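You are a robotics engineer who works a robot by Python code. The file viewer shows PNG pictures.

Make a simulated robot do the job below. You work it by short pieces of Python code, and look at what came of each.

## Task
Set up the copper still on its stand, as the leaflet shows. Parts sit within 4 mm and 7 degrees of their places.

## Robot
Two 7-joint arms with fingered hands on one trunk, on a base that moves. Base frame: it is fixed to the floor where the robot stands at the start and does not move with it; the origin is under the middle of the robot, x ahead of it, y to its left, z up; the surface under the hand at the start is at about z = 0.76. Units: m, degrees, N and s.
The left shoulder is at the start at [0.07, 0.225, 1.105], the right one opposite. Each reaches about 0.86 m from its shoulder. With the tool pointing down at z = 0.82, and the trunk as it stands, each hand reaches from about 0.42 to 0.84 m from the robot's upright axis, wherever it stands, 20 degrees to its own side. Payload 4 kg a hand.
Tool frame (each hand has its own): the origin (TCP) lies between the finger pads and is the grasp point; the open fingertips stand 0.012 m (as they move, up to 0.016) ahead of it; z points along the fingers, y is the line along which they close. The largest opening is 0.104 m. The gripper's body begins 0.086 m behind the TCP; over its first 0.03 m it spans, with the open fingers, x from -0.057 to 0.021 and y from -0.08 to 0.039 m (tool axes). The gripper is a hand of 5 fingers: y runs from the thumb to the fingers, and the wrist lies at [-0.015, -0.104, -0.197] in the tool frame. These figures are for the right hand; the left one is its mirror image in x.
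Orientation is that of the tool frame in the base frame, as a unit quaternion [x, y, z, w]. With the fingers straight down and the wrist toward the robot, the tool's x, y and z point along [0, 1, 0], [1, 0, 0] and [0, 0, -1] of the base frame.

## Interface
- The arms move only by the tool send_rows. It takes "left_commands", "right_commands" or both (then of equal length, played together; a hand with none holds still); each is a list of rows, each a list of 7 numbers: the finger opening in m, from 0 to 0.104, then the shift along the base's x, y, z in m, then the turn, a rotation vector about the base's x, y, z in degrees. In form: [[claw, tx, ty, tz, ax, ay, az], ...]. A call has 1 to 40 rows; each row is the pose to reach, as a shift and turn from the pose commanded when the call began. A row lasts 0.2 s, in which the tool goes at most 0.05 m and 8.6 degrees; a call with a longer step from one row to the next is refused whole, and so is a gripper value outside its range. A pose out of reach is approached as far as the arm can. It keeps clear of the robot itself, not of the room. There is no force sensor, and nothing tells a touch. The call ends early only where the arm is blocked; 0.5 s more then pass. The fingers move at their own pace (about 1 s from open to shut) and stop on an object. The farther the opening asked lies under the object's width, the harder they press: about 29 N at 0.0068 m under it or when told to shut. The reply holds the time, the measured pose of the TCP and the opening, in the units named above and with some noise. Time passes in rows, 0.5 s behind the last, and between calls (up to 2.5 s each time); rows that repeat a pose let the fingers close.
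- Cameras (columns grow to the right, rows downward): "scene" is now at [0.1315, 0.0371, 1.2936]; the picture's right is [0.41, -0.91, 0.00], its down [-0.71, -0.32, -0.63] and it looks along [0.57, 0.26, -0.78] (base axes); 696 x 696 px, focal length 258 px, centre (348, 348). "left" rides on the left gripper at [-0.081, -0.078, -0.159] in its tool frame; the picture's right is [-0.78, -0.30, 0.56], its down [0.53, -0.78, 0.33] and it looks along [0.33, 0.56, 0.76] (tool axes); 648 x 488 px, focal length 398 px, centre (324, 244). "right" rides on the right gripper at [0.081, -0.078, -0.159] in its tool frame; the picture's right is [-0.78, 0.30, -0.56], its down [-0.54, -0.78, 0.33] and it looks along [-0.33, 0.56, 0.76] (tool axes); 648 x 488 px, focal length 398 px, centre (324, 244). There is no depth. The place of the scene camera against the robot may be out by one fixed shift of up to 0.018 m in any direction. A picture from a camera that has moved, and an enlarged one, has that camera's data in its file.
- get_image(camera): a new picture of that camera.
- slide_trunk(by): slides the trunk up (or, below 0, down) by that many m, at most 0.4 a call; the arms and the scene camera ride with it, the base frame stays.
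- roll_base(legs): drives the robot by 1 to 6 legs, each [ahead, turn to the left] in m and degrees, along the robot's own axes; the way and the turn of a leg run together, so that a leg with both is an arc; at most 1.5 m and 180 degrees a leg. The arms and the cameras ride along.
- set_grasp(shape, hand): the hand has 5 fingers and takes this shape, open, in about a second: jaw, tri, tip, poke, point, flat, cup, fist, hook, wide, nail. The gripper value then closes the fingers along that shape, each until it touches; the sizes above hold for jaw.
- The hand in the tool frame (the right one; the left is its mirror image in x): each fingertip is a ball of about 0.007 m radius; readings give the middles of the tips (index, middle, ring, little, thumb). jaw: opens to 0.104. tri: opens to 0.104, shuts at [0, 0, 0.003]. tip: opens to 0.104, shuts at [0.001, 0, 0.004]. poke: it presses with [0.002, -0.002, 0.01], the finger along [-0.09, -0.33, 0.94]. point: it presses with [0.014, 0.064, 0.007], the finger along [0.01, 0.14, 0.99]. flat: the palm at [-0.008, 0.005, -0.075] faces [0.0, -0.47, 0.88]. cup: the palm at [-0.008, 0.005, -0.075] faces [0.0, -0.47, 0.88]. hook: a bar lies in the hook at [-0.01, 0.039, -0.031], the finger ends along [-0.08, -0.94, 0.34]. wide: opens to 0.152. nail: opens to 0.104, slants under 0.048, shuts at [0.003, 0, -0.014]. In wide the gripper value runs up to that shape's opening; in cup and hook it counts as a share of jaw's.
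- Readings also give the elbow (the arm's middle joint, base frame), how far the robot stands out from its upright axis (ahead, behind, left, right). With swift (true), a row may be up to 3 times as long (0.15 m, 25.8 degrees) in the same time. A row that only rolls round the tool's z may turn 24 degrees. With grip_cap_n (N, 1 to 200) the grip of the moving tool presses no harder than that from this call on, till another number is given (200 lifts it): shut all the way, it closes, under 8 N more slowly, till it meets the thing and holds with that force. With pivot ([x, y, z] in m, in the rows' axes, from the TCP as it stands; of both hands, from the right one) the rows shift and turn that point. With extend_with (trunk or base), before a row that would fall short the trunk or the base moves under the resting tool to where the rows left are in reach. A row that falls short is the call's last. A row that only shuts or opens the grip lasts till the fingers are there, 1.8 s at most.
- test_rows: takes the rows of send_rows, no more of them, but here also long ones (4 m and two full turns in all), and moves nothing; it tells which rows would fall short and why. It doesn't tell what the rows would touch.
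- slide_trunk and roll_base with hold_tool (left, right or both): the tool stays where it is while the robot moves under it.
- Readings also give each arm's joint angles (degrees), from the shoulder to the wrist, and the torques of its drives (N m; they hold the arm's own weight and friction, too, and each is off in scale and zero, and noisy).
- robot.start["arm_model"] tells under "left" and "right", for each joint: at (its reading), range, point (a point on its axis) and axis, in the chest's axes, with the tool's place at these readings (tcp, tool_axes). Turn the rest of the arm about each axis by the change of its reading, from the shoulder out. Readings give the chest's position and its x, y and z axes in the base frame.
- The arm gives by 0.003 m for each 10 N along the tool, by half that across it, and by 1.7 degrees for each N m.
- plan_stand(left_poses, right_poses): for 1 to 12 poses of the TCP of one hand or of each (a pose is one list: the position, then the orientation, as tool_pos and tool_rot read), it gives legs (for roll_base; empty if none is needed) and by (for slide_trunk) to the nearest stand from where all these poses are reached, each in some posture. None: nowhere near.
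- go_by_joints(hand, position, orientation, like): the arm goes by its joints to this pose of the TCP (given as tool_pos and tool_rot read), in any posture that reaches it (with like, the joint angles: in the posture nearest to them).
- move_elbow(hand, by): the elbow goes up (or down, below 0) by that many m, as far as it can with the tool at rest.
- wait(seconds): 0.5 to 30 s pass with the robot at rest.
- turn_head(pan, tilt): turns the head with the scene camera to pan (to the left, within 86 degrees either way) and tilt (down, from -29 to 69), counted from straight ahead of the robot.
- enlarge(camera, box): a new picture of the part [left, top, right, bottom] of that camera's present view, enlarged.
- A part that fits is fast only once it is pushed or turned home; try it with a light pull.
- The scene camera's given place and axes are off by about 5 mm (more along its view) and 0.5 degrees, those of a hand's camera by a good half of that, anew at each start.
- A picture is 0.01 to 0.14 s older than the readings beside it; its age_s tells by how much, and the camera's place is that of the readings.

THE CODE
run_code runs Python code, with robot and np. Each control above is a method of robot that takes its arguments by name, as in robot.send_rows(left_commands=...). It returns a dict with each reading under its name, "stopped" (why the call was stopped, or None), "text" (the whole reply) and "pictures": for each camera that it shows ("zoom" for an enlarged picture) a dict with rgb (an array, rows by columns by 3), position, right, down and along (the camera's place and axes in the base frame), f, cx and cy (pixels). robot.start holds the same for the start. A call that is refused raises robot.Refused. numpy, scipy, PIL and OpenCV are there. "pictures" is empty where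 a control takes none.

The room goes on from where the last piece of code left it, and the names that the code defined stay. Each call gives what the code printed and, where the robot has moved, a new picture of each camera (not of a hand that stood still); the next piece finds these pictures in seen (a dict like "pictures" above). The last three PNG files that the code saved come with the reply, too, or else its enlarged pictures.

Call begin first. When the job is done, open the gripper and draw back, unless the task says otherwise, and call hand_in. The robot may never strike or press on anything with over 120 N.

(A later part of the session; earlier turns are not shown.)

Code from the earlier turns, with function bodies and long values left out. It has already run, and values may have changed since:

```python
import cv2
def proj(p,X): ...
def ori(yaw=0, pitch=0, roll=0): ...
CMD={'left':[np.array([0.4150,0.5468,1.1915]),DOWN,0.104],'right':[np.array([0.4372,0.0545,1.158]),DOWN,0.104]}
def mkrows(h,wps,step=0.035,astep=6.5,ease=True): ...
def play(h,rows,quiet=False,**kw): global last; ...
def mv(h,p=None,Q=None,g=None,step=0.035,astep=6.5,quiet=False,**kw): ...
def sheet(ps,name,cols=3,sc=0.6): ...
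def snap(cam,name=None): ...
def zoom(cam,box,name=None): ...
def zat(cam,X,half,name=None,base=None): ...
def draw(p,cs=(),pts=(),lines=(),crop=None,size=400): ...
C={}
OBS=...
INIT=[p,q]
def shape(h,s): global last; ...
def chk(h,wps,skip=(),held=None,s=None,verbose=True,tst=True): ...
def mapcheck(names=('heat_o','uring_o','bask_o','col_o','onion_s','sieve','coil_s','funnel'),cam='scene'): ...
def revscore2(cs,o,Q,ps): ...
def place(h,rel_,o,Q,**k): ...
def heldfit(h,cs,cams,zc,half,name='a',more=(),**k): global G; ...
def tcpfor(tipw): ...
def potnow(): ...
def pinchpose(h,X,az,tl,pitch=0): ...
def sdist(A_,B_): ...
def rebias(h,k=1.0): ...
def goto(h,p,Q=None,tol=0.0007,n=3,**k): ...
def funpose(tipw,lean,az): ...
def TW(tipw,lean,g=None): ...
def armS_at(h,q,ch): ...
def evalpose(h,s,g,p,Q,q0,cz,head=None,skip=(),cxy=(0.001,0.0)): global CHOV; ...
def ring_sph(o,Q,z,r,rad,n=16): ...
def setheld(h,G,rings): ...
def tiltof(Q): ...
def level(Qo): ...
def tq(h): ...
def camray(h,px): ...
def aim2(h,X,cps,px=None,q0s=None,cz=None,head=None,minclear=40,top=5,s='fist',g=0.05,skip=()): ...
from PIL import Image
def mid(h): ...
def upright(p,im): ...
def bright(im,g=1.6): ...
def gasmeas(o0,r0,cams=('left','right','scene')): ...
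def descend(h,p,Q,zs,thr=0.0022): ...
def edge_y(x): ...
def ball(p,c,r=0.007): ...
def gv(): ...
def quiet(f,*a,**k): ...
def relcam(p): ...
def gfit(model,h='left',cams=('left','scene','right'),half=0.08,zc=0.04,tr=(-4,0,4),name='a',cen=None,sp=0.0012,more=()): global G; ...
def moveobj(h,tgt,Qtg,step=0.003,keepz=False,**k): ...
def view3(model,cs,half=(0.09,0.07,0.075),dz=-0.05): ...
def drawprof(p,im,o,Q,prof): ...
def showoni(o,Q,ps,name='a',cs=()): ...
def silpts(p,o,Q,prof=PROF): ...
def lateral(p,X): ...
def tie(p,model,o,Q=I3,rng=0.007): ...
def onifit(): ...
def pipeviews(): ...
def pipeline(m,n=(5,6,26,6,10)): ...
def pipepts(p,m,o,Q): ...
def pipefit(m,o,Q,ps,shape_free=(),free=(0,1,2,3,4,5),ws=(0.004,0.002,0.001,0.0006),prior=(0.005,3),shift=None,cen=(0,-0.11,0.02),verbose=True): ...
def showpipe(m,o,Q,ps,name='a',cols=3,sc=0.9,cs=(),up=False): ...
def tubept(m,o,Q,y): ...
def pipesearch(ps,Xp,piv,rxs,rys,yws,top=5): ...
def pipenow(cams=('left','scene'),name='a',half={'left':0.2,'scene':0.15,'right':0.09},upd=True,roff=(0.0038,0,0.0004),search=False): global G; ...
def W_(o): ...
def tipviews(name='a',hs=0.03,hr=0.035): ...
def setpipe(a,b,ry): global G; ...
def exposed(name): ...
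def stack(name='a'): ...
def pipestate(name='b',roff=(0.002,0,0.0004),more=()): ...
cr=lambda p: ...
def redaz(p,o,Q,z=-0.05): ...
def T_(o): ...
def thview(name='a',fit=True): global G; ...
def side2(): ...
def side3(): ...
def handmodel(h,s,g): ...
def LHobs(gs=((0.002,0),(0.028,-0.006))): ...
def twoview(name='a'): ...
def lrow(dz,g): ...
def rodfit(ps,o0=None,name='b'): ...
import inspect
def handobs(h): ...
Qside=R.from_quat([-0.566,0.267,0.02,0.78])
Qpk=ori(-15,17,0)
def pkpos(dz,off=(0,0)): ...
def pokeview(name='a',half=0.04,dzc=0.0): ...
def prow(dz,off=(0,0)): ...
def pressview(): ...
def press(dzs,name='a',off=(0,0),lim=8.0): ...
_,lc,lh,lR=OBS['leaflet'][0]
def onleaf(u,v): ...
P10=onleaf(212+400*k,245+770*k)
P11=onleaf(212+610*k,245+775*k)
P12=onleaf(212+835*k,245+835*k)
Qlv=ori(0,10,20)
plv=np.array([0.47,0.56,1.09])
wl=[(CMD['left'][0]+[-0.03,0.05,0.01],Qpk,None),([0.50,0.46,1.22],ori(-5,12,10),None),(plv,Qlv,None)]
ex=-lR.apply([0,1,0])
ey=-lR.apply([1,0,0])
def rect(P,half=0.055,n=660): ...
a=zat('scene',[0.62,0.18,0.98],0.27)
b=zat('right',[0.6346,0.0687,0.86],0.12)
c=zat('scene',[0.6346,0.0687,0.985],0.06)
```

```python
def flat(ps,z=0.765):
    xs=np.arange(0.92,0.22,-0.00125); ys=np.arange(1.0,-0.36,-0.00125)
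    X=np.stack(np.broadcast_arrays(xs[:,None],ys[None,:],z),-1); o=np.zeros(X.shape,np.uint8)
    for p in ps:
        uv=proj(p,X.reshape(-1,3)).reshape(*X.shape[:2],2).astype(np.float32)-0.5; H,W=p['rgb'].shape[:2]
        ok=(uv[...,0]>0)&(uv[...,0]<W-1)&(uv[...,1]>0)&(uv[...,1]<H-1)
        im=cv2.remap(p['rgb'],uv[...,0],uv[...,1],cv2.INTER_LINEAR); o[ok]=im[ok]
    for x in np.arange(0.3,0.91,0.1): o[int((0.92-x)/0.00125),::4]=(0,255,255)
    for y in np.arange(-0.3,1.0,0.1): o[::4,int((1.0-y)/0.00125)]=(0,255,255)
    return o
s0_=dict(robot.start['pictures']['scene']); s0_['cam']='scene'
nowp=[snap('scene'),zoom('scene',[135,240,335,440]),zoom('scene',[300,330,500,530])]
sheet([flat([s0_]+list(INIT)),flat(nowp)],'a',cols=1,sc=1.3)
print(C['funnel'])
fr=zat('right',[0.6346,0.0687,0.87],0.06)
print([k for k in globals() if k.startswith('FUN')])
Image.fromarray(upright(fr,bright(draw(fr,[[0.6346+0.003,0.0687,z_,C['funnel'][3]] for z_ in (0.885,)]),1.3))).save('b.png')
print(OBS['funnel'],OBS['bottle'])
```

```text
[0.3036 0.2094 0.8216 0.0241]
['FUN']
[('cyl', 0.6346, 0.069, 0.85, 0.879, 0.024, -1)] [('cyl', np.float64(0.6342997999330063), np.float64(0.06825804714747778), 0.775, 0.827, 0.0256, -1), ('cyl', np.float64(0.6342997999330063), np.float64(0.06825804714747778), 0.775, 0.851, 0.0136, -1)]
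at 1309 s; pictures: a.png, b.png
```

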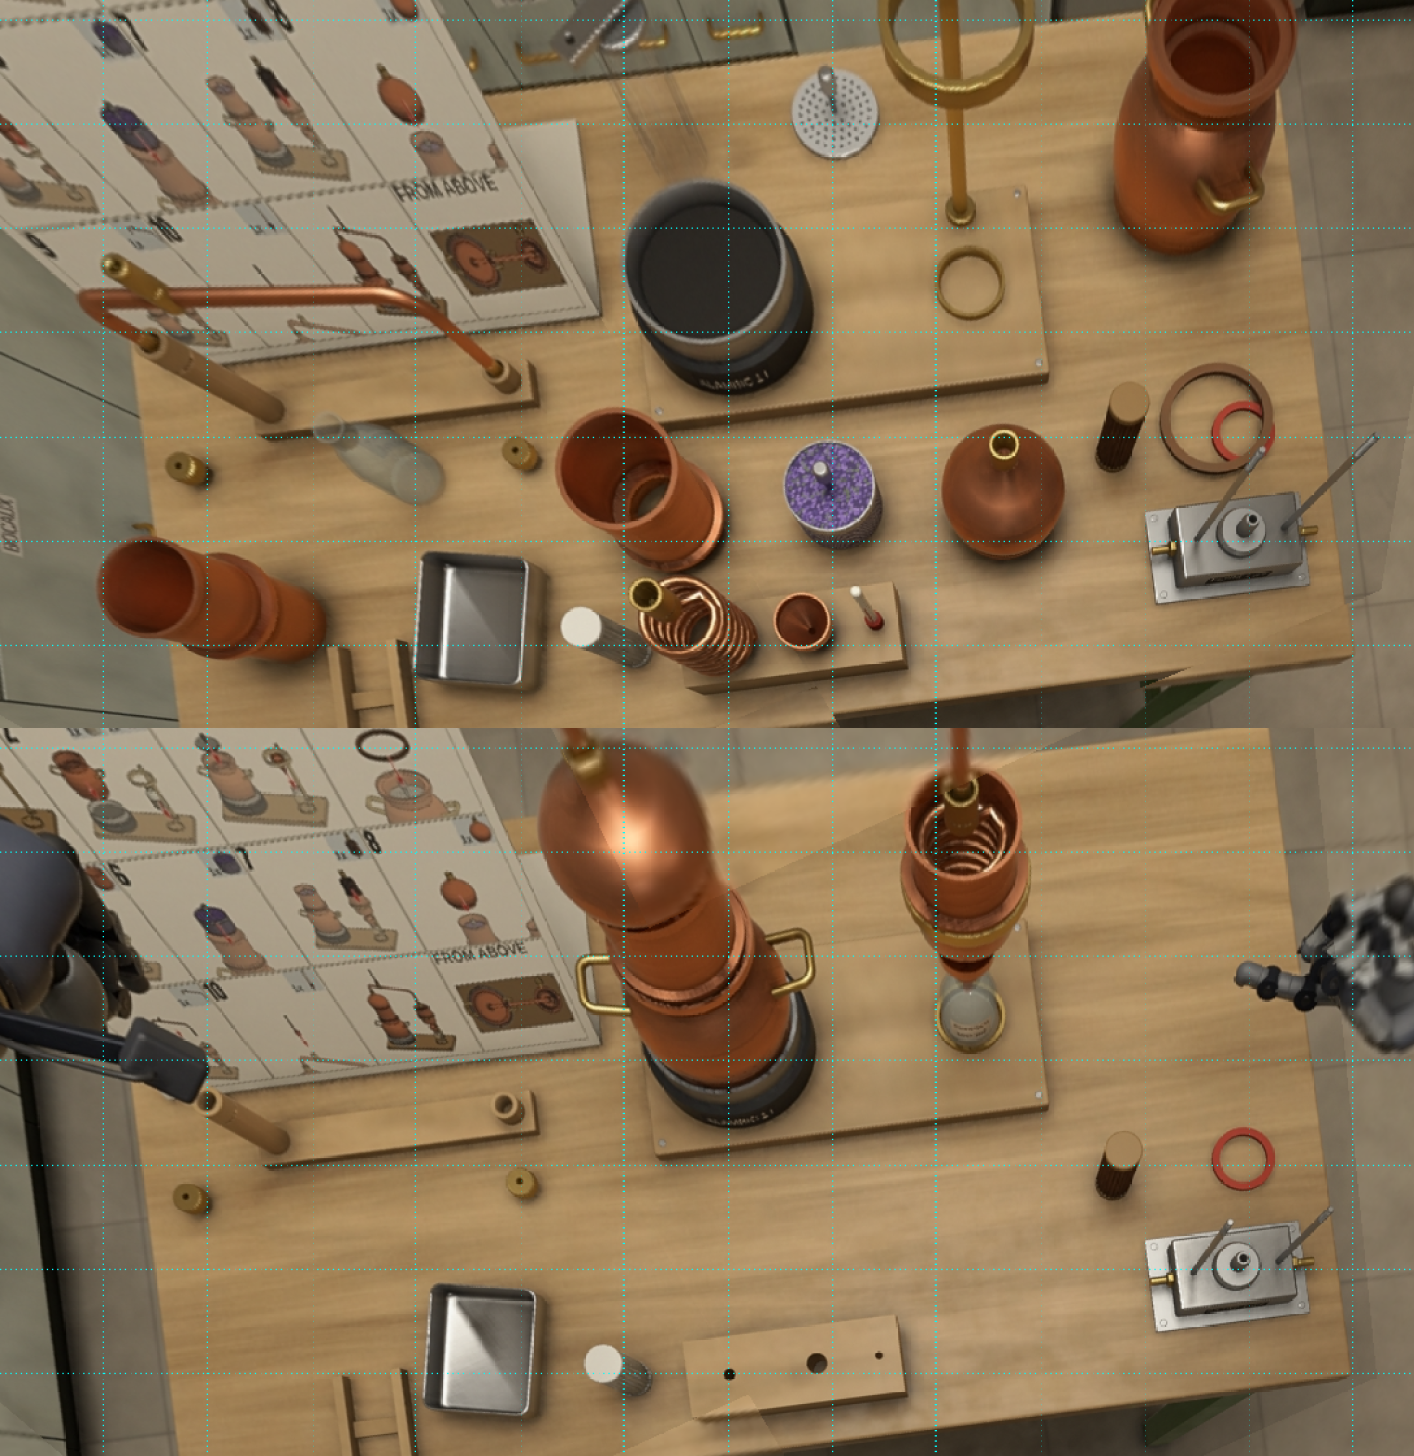

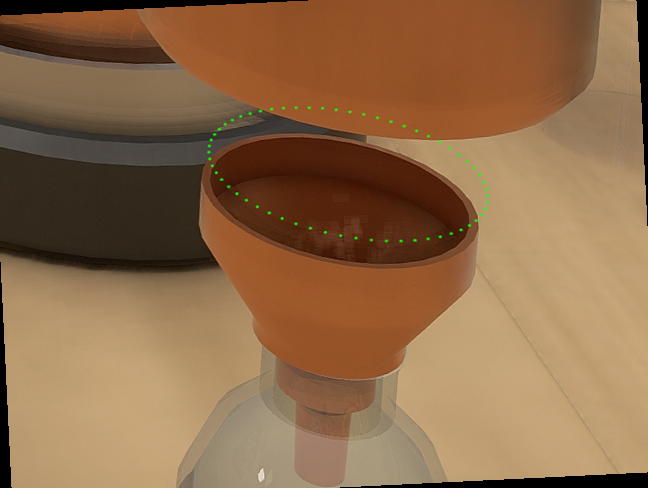

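```python
shape('left','jaw'); shape('right','jaw')
last=robot.wait(seconds=8); print(last['left_finger_gap'],last['right_finger_gap'])
o8,Q8=pipestate('c',roff=(0.003,0,0.001))
print(OBS['jar'])
j=OBS['jar'][0]; pj=zat('left',[j[1],j[2],0.82],0.12)
sheet(side2()+[cv2.resize(bright(draw(pj,[[j[1],j[2],0.76,j[5]]]),1.2),(598,450))],'a',cols=4,sc=0.8)
chk('right',[([0.44,-0.24,1.14],Qside,None)])
```

```text
0.1029 0.0982
233 tips [0.6046 0.2913 1.0708] [0.6346 0.0683 1.0095] well [0.6126 0.2317 1.1423] tilt [-0.  0.]
232 tips [0.6046 0.2913 1.0708] [0.6346 0.0683 1.0095] well [0.6126 0.2318 1.1423] tilt [-0.  0.]
231 tips [0.6045 0.2913 1.0709] [0.6346 0.0683 1.0095] well [0.6126 0.2317 1.1423] tilt [-0.  0.]
[('cyl', 0.773, 0.35, 0.761, 0.86, 0.025, -1), ('cyl', 0.773, 0.35, 0.855, 0.87, 0.055, -1)]
[ 0.44 -0.24  1.14] hand [(131, 'fixture'), (200, 'cup'), (206, 'uring')] arm [(229, 'fixture')] held [] ik 0.0 [-24  48  18 103 120 -76 121]
every row is in reach
at 1319 s; pictures: scene, right, left, c.png, a.png
```

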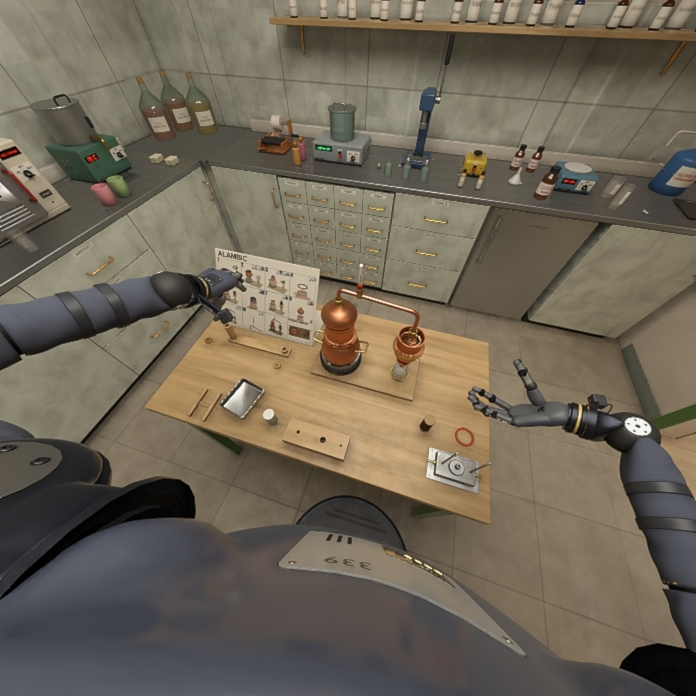

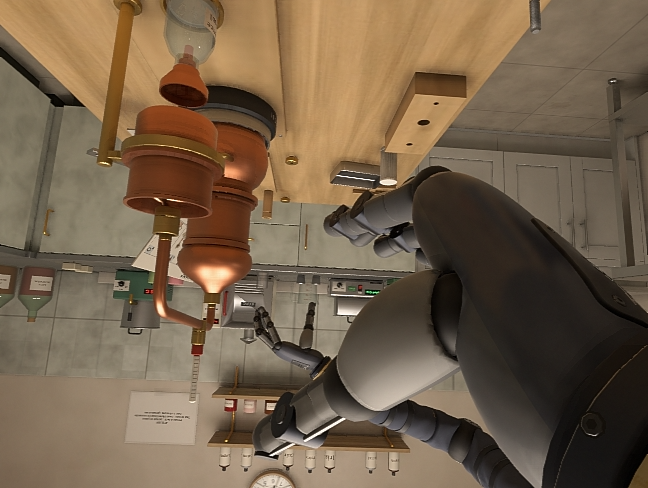

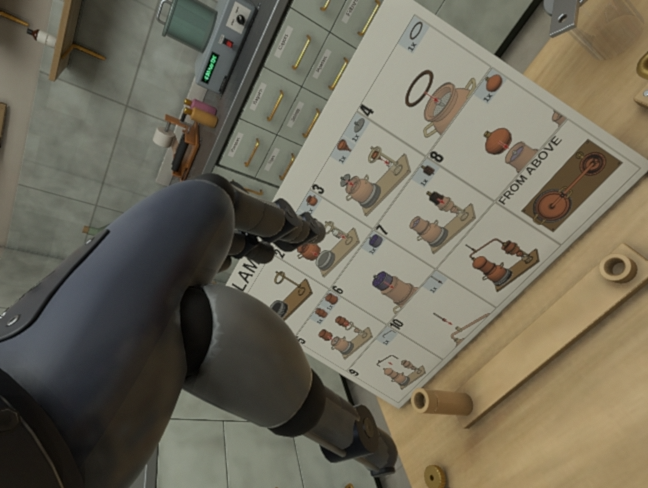

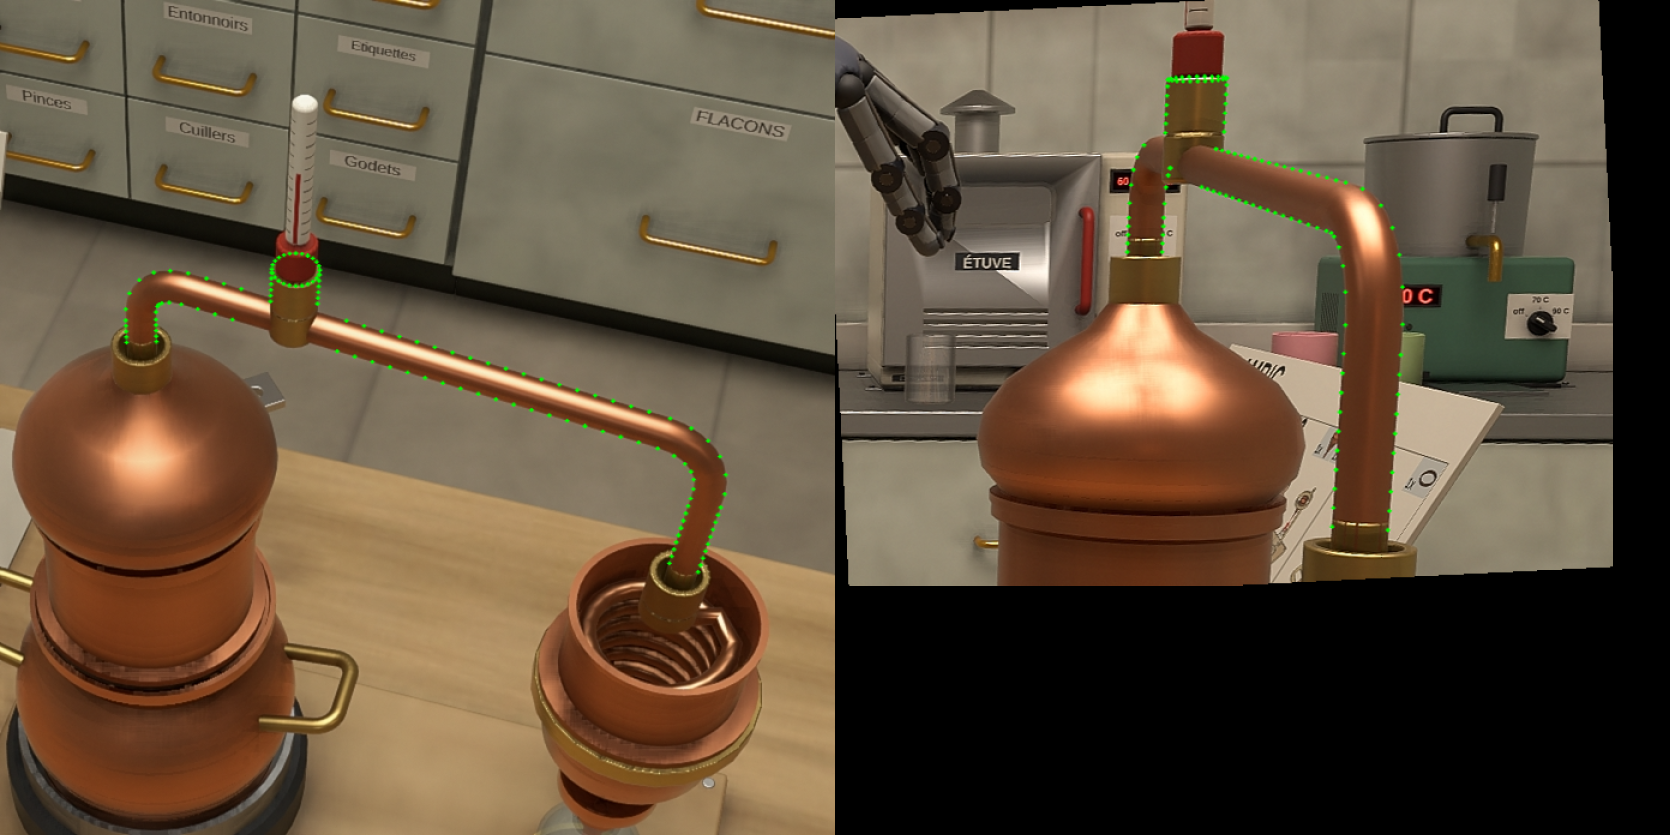

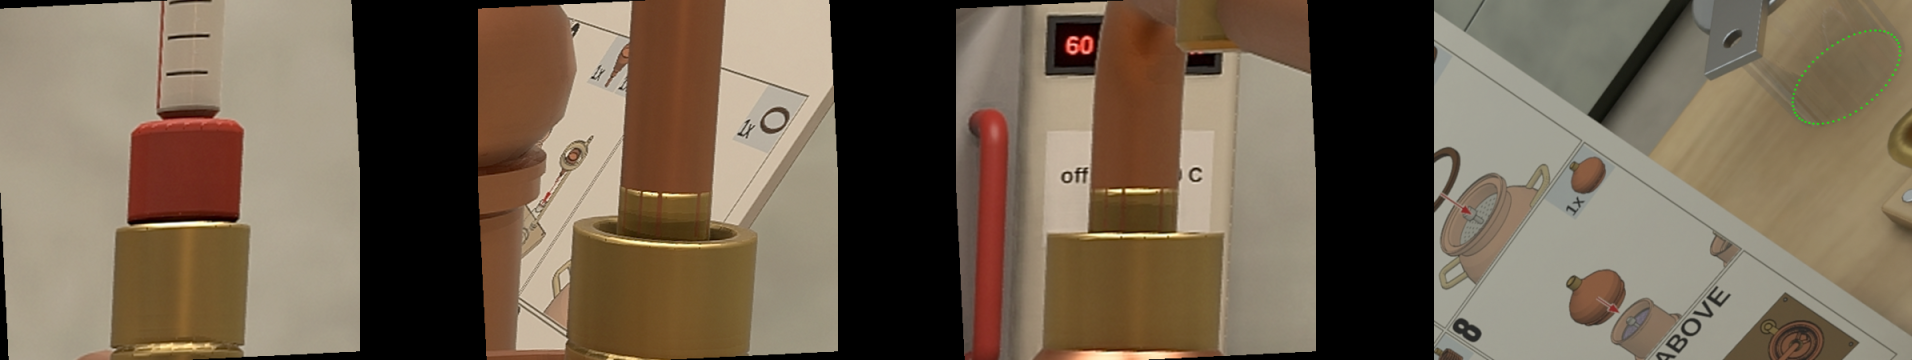

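```python
mv('right',[0.44,-0.24,1.14],Qside)
chk('left',[([0.43,0.56,1.14],Qlv,None)])
mv('left',[0.43,0.56,1.14],Qlv)
p=zat('scene',[0.62,0.18,0.98],0.27); Image.fromarray(bright(p['rgb'],1.15)).save('a.png')
print(last['left_finger_gap'],last['right_finger_gap'])
```

```text
right pos [ 0.4409 -0.24    1.1409] err mm [0.9 0.  0.9] deg [ 0.   -0.09  0.06] gap 0.0982 q [-24.3, 48.4, 18.9, 102.9, 120.4, -76.7, 121.1] trunk 1.4201 stop None
[0.43 0.56 1.14] hand [(220, 'onion'), (228, 'leaflet'), (242, 'col')] arm [(334, 'onion')] held [] ik 0.0 [ 43  89 -63 110  38 -34  33]
every row is in reach
left pos [0.4301 0.5597 1.1407] err mm [ 0.1 -0.3  0.7] deg [-0.15 -0.14  0.08] gap 0.1029 q [42.1, 89.4, -61.9, 110.6, 37.7, -34.1, 34.0] trunk 1.4201 stop None
0.1029 0.0982
at 1323 s; pictures: scene, right, left, a.png
```

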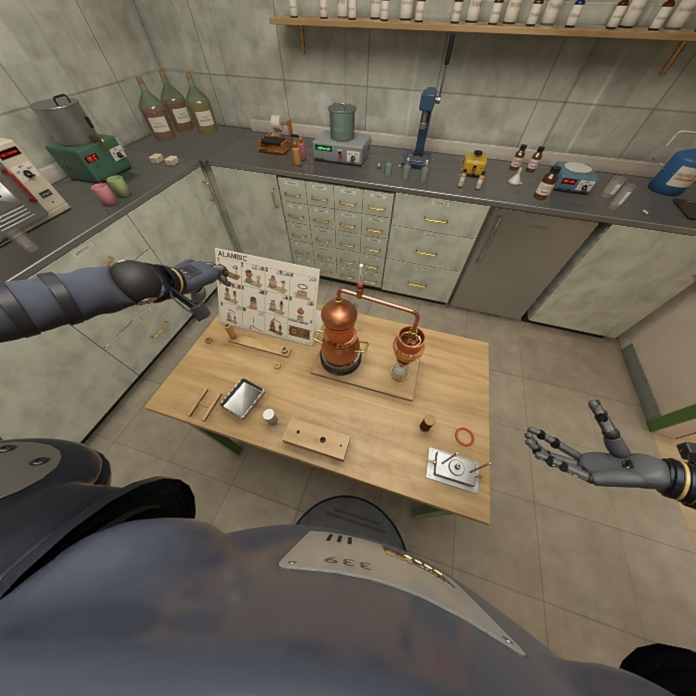

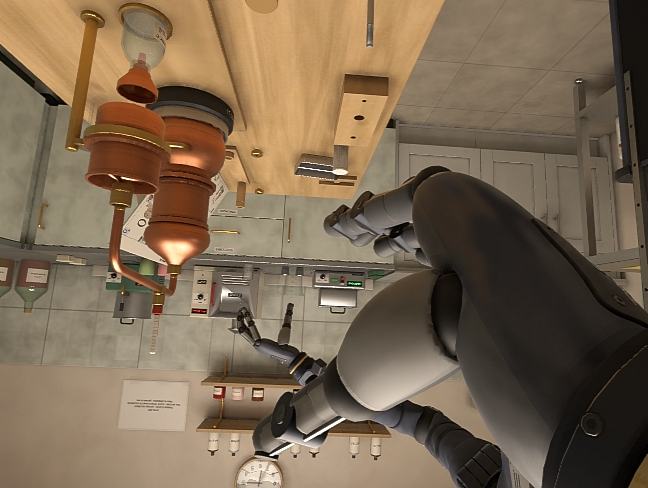

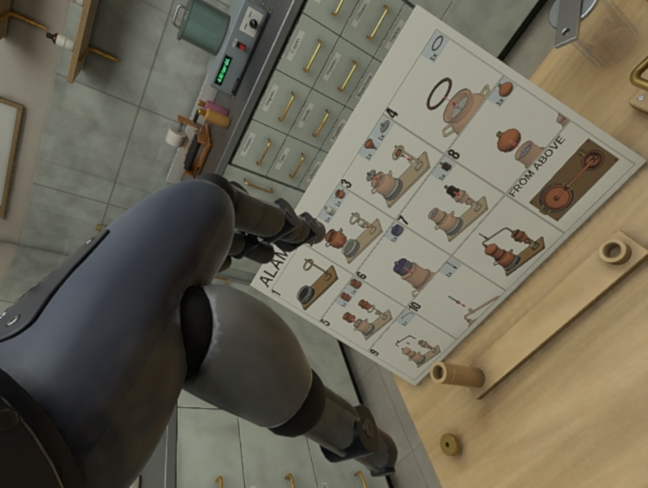

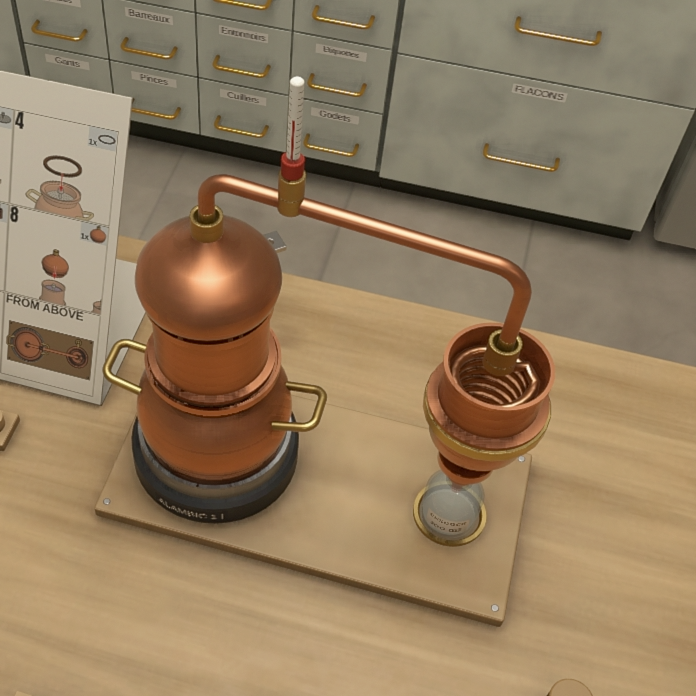

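Request:
hand_in()

```text
Handed in.
```

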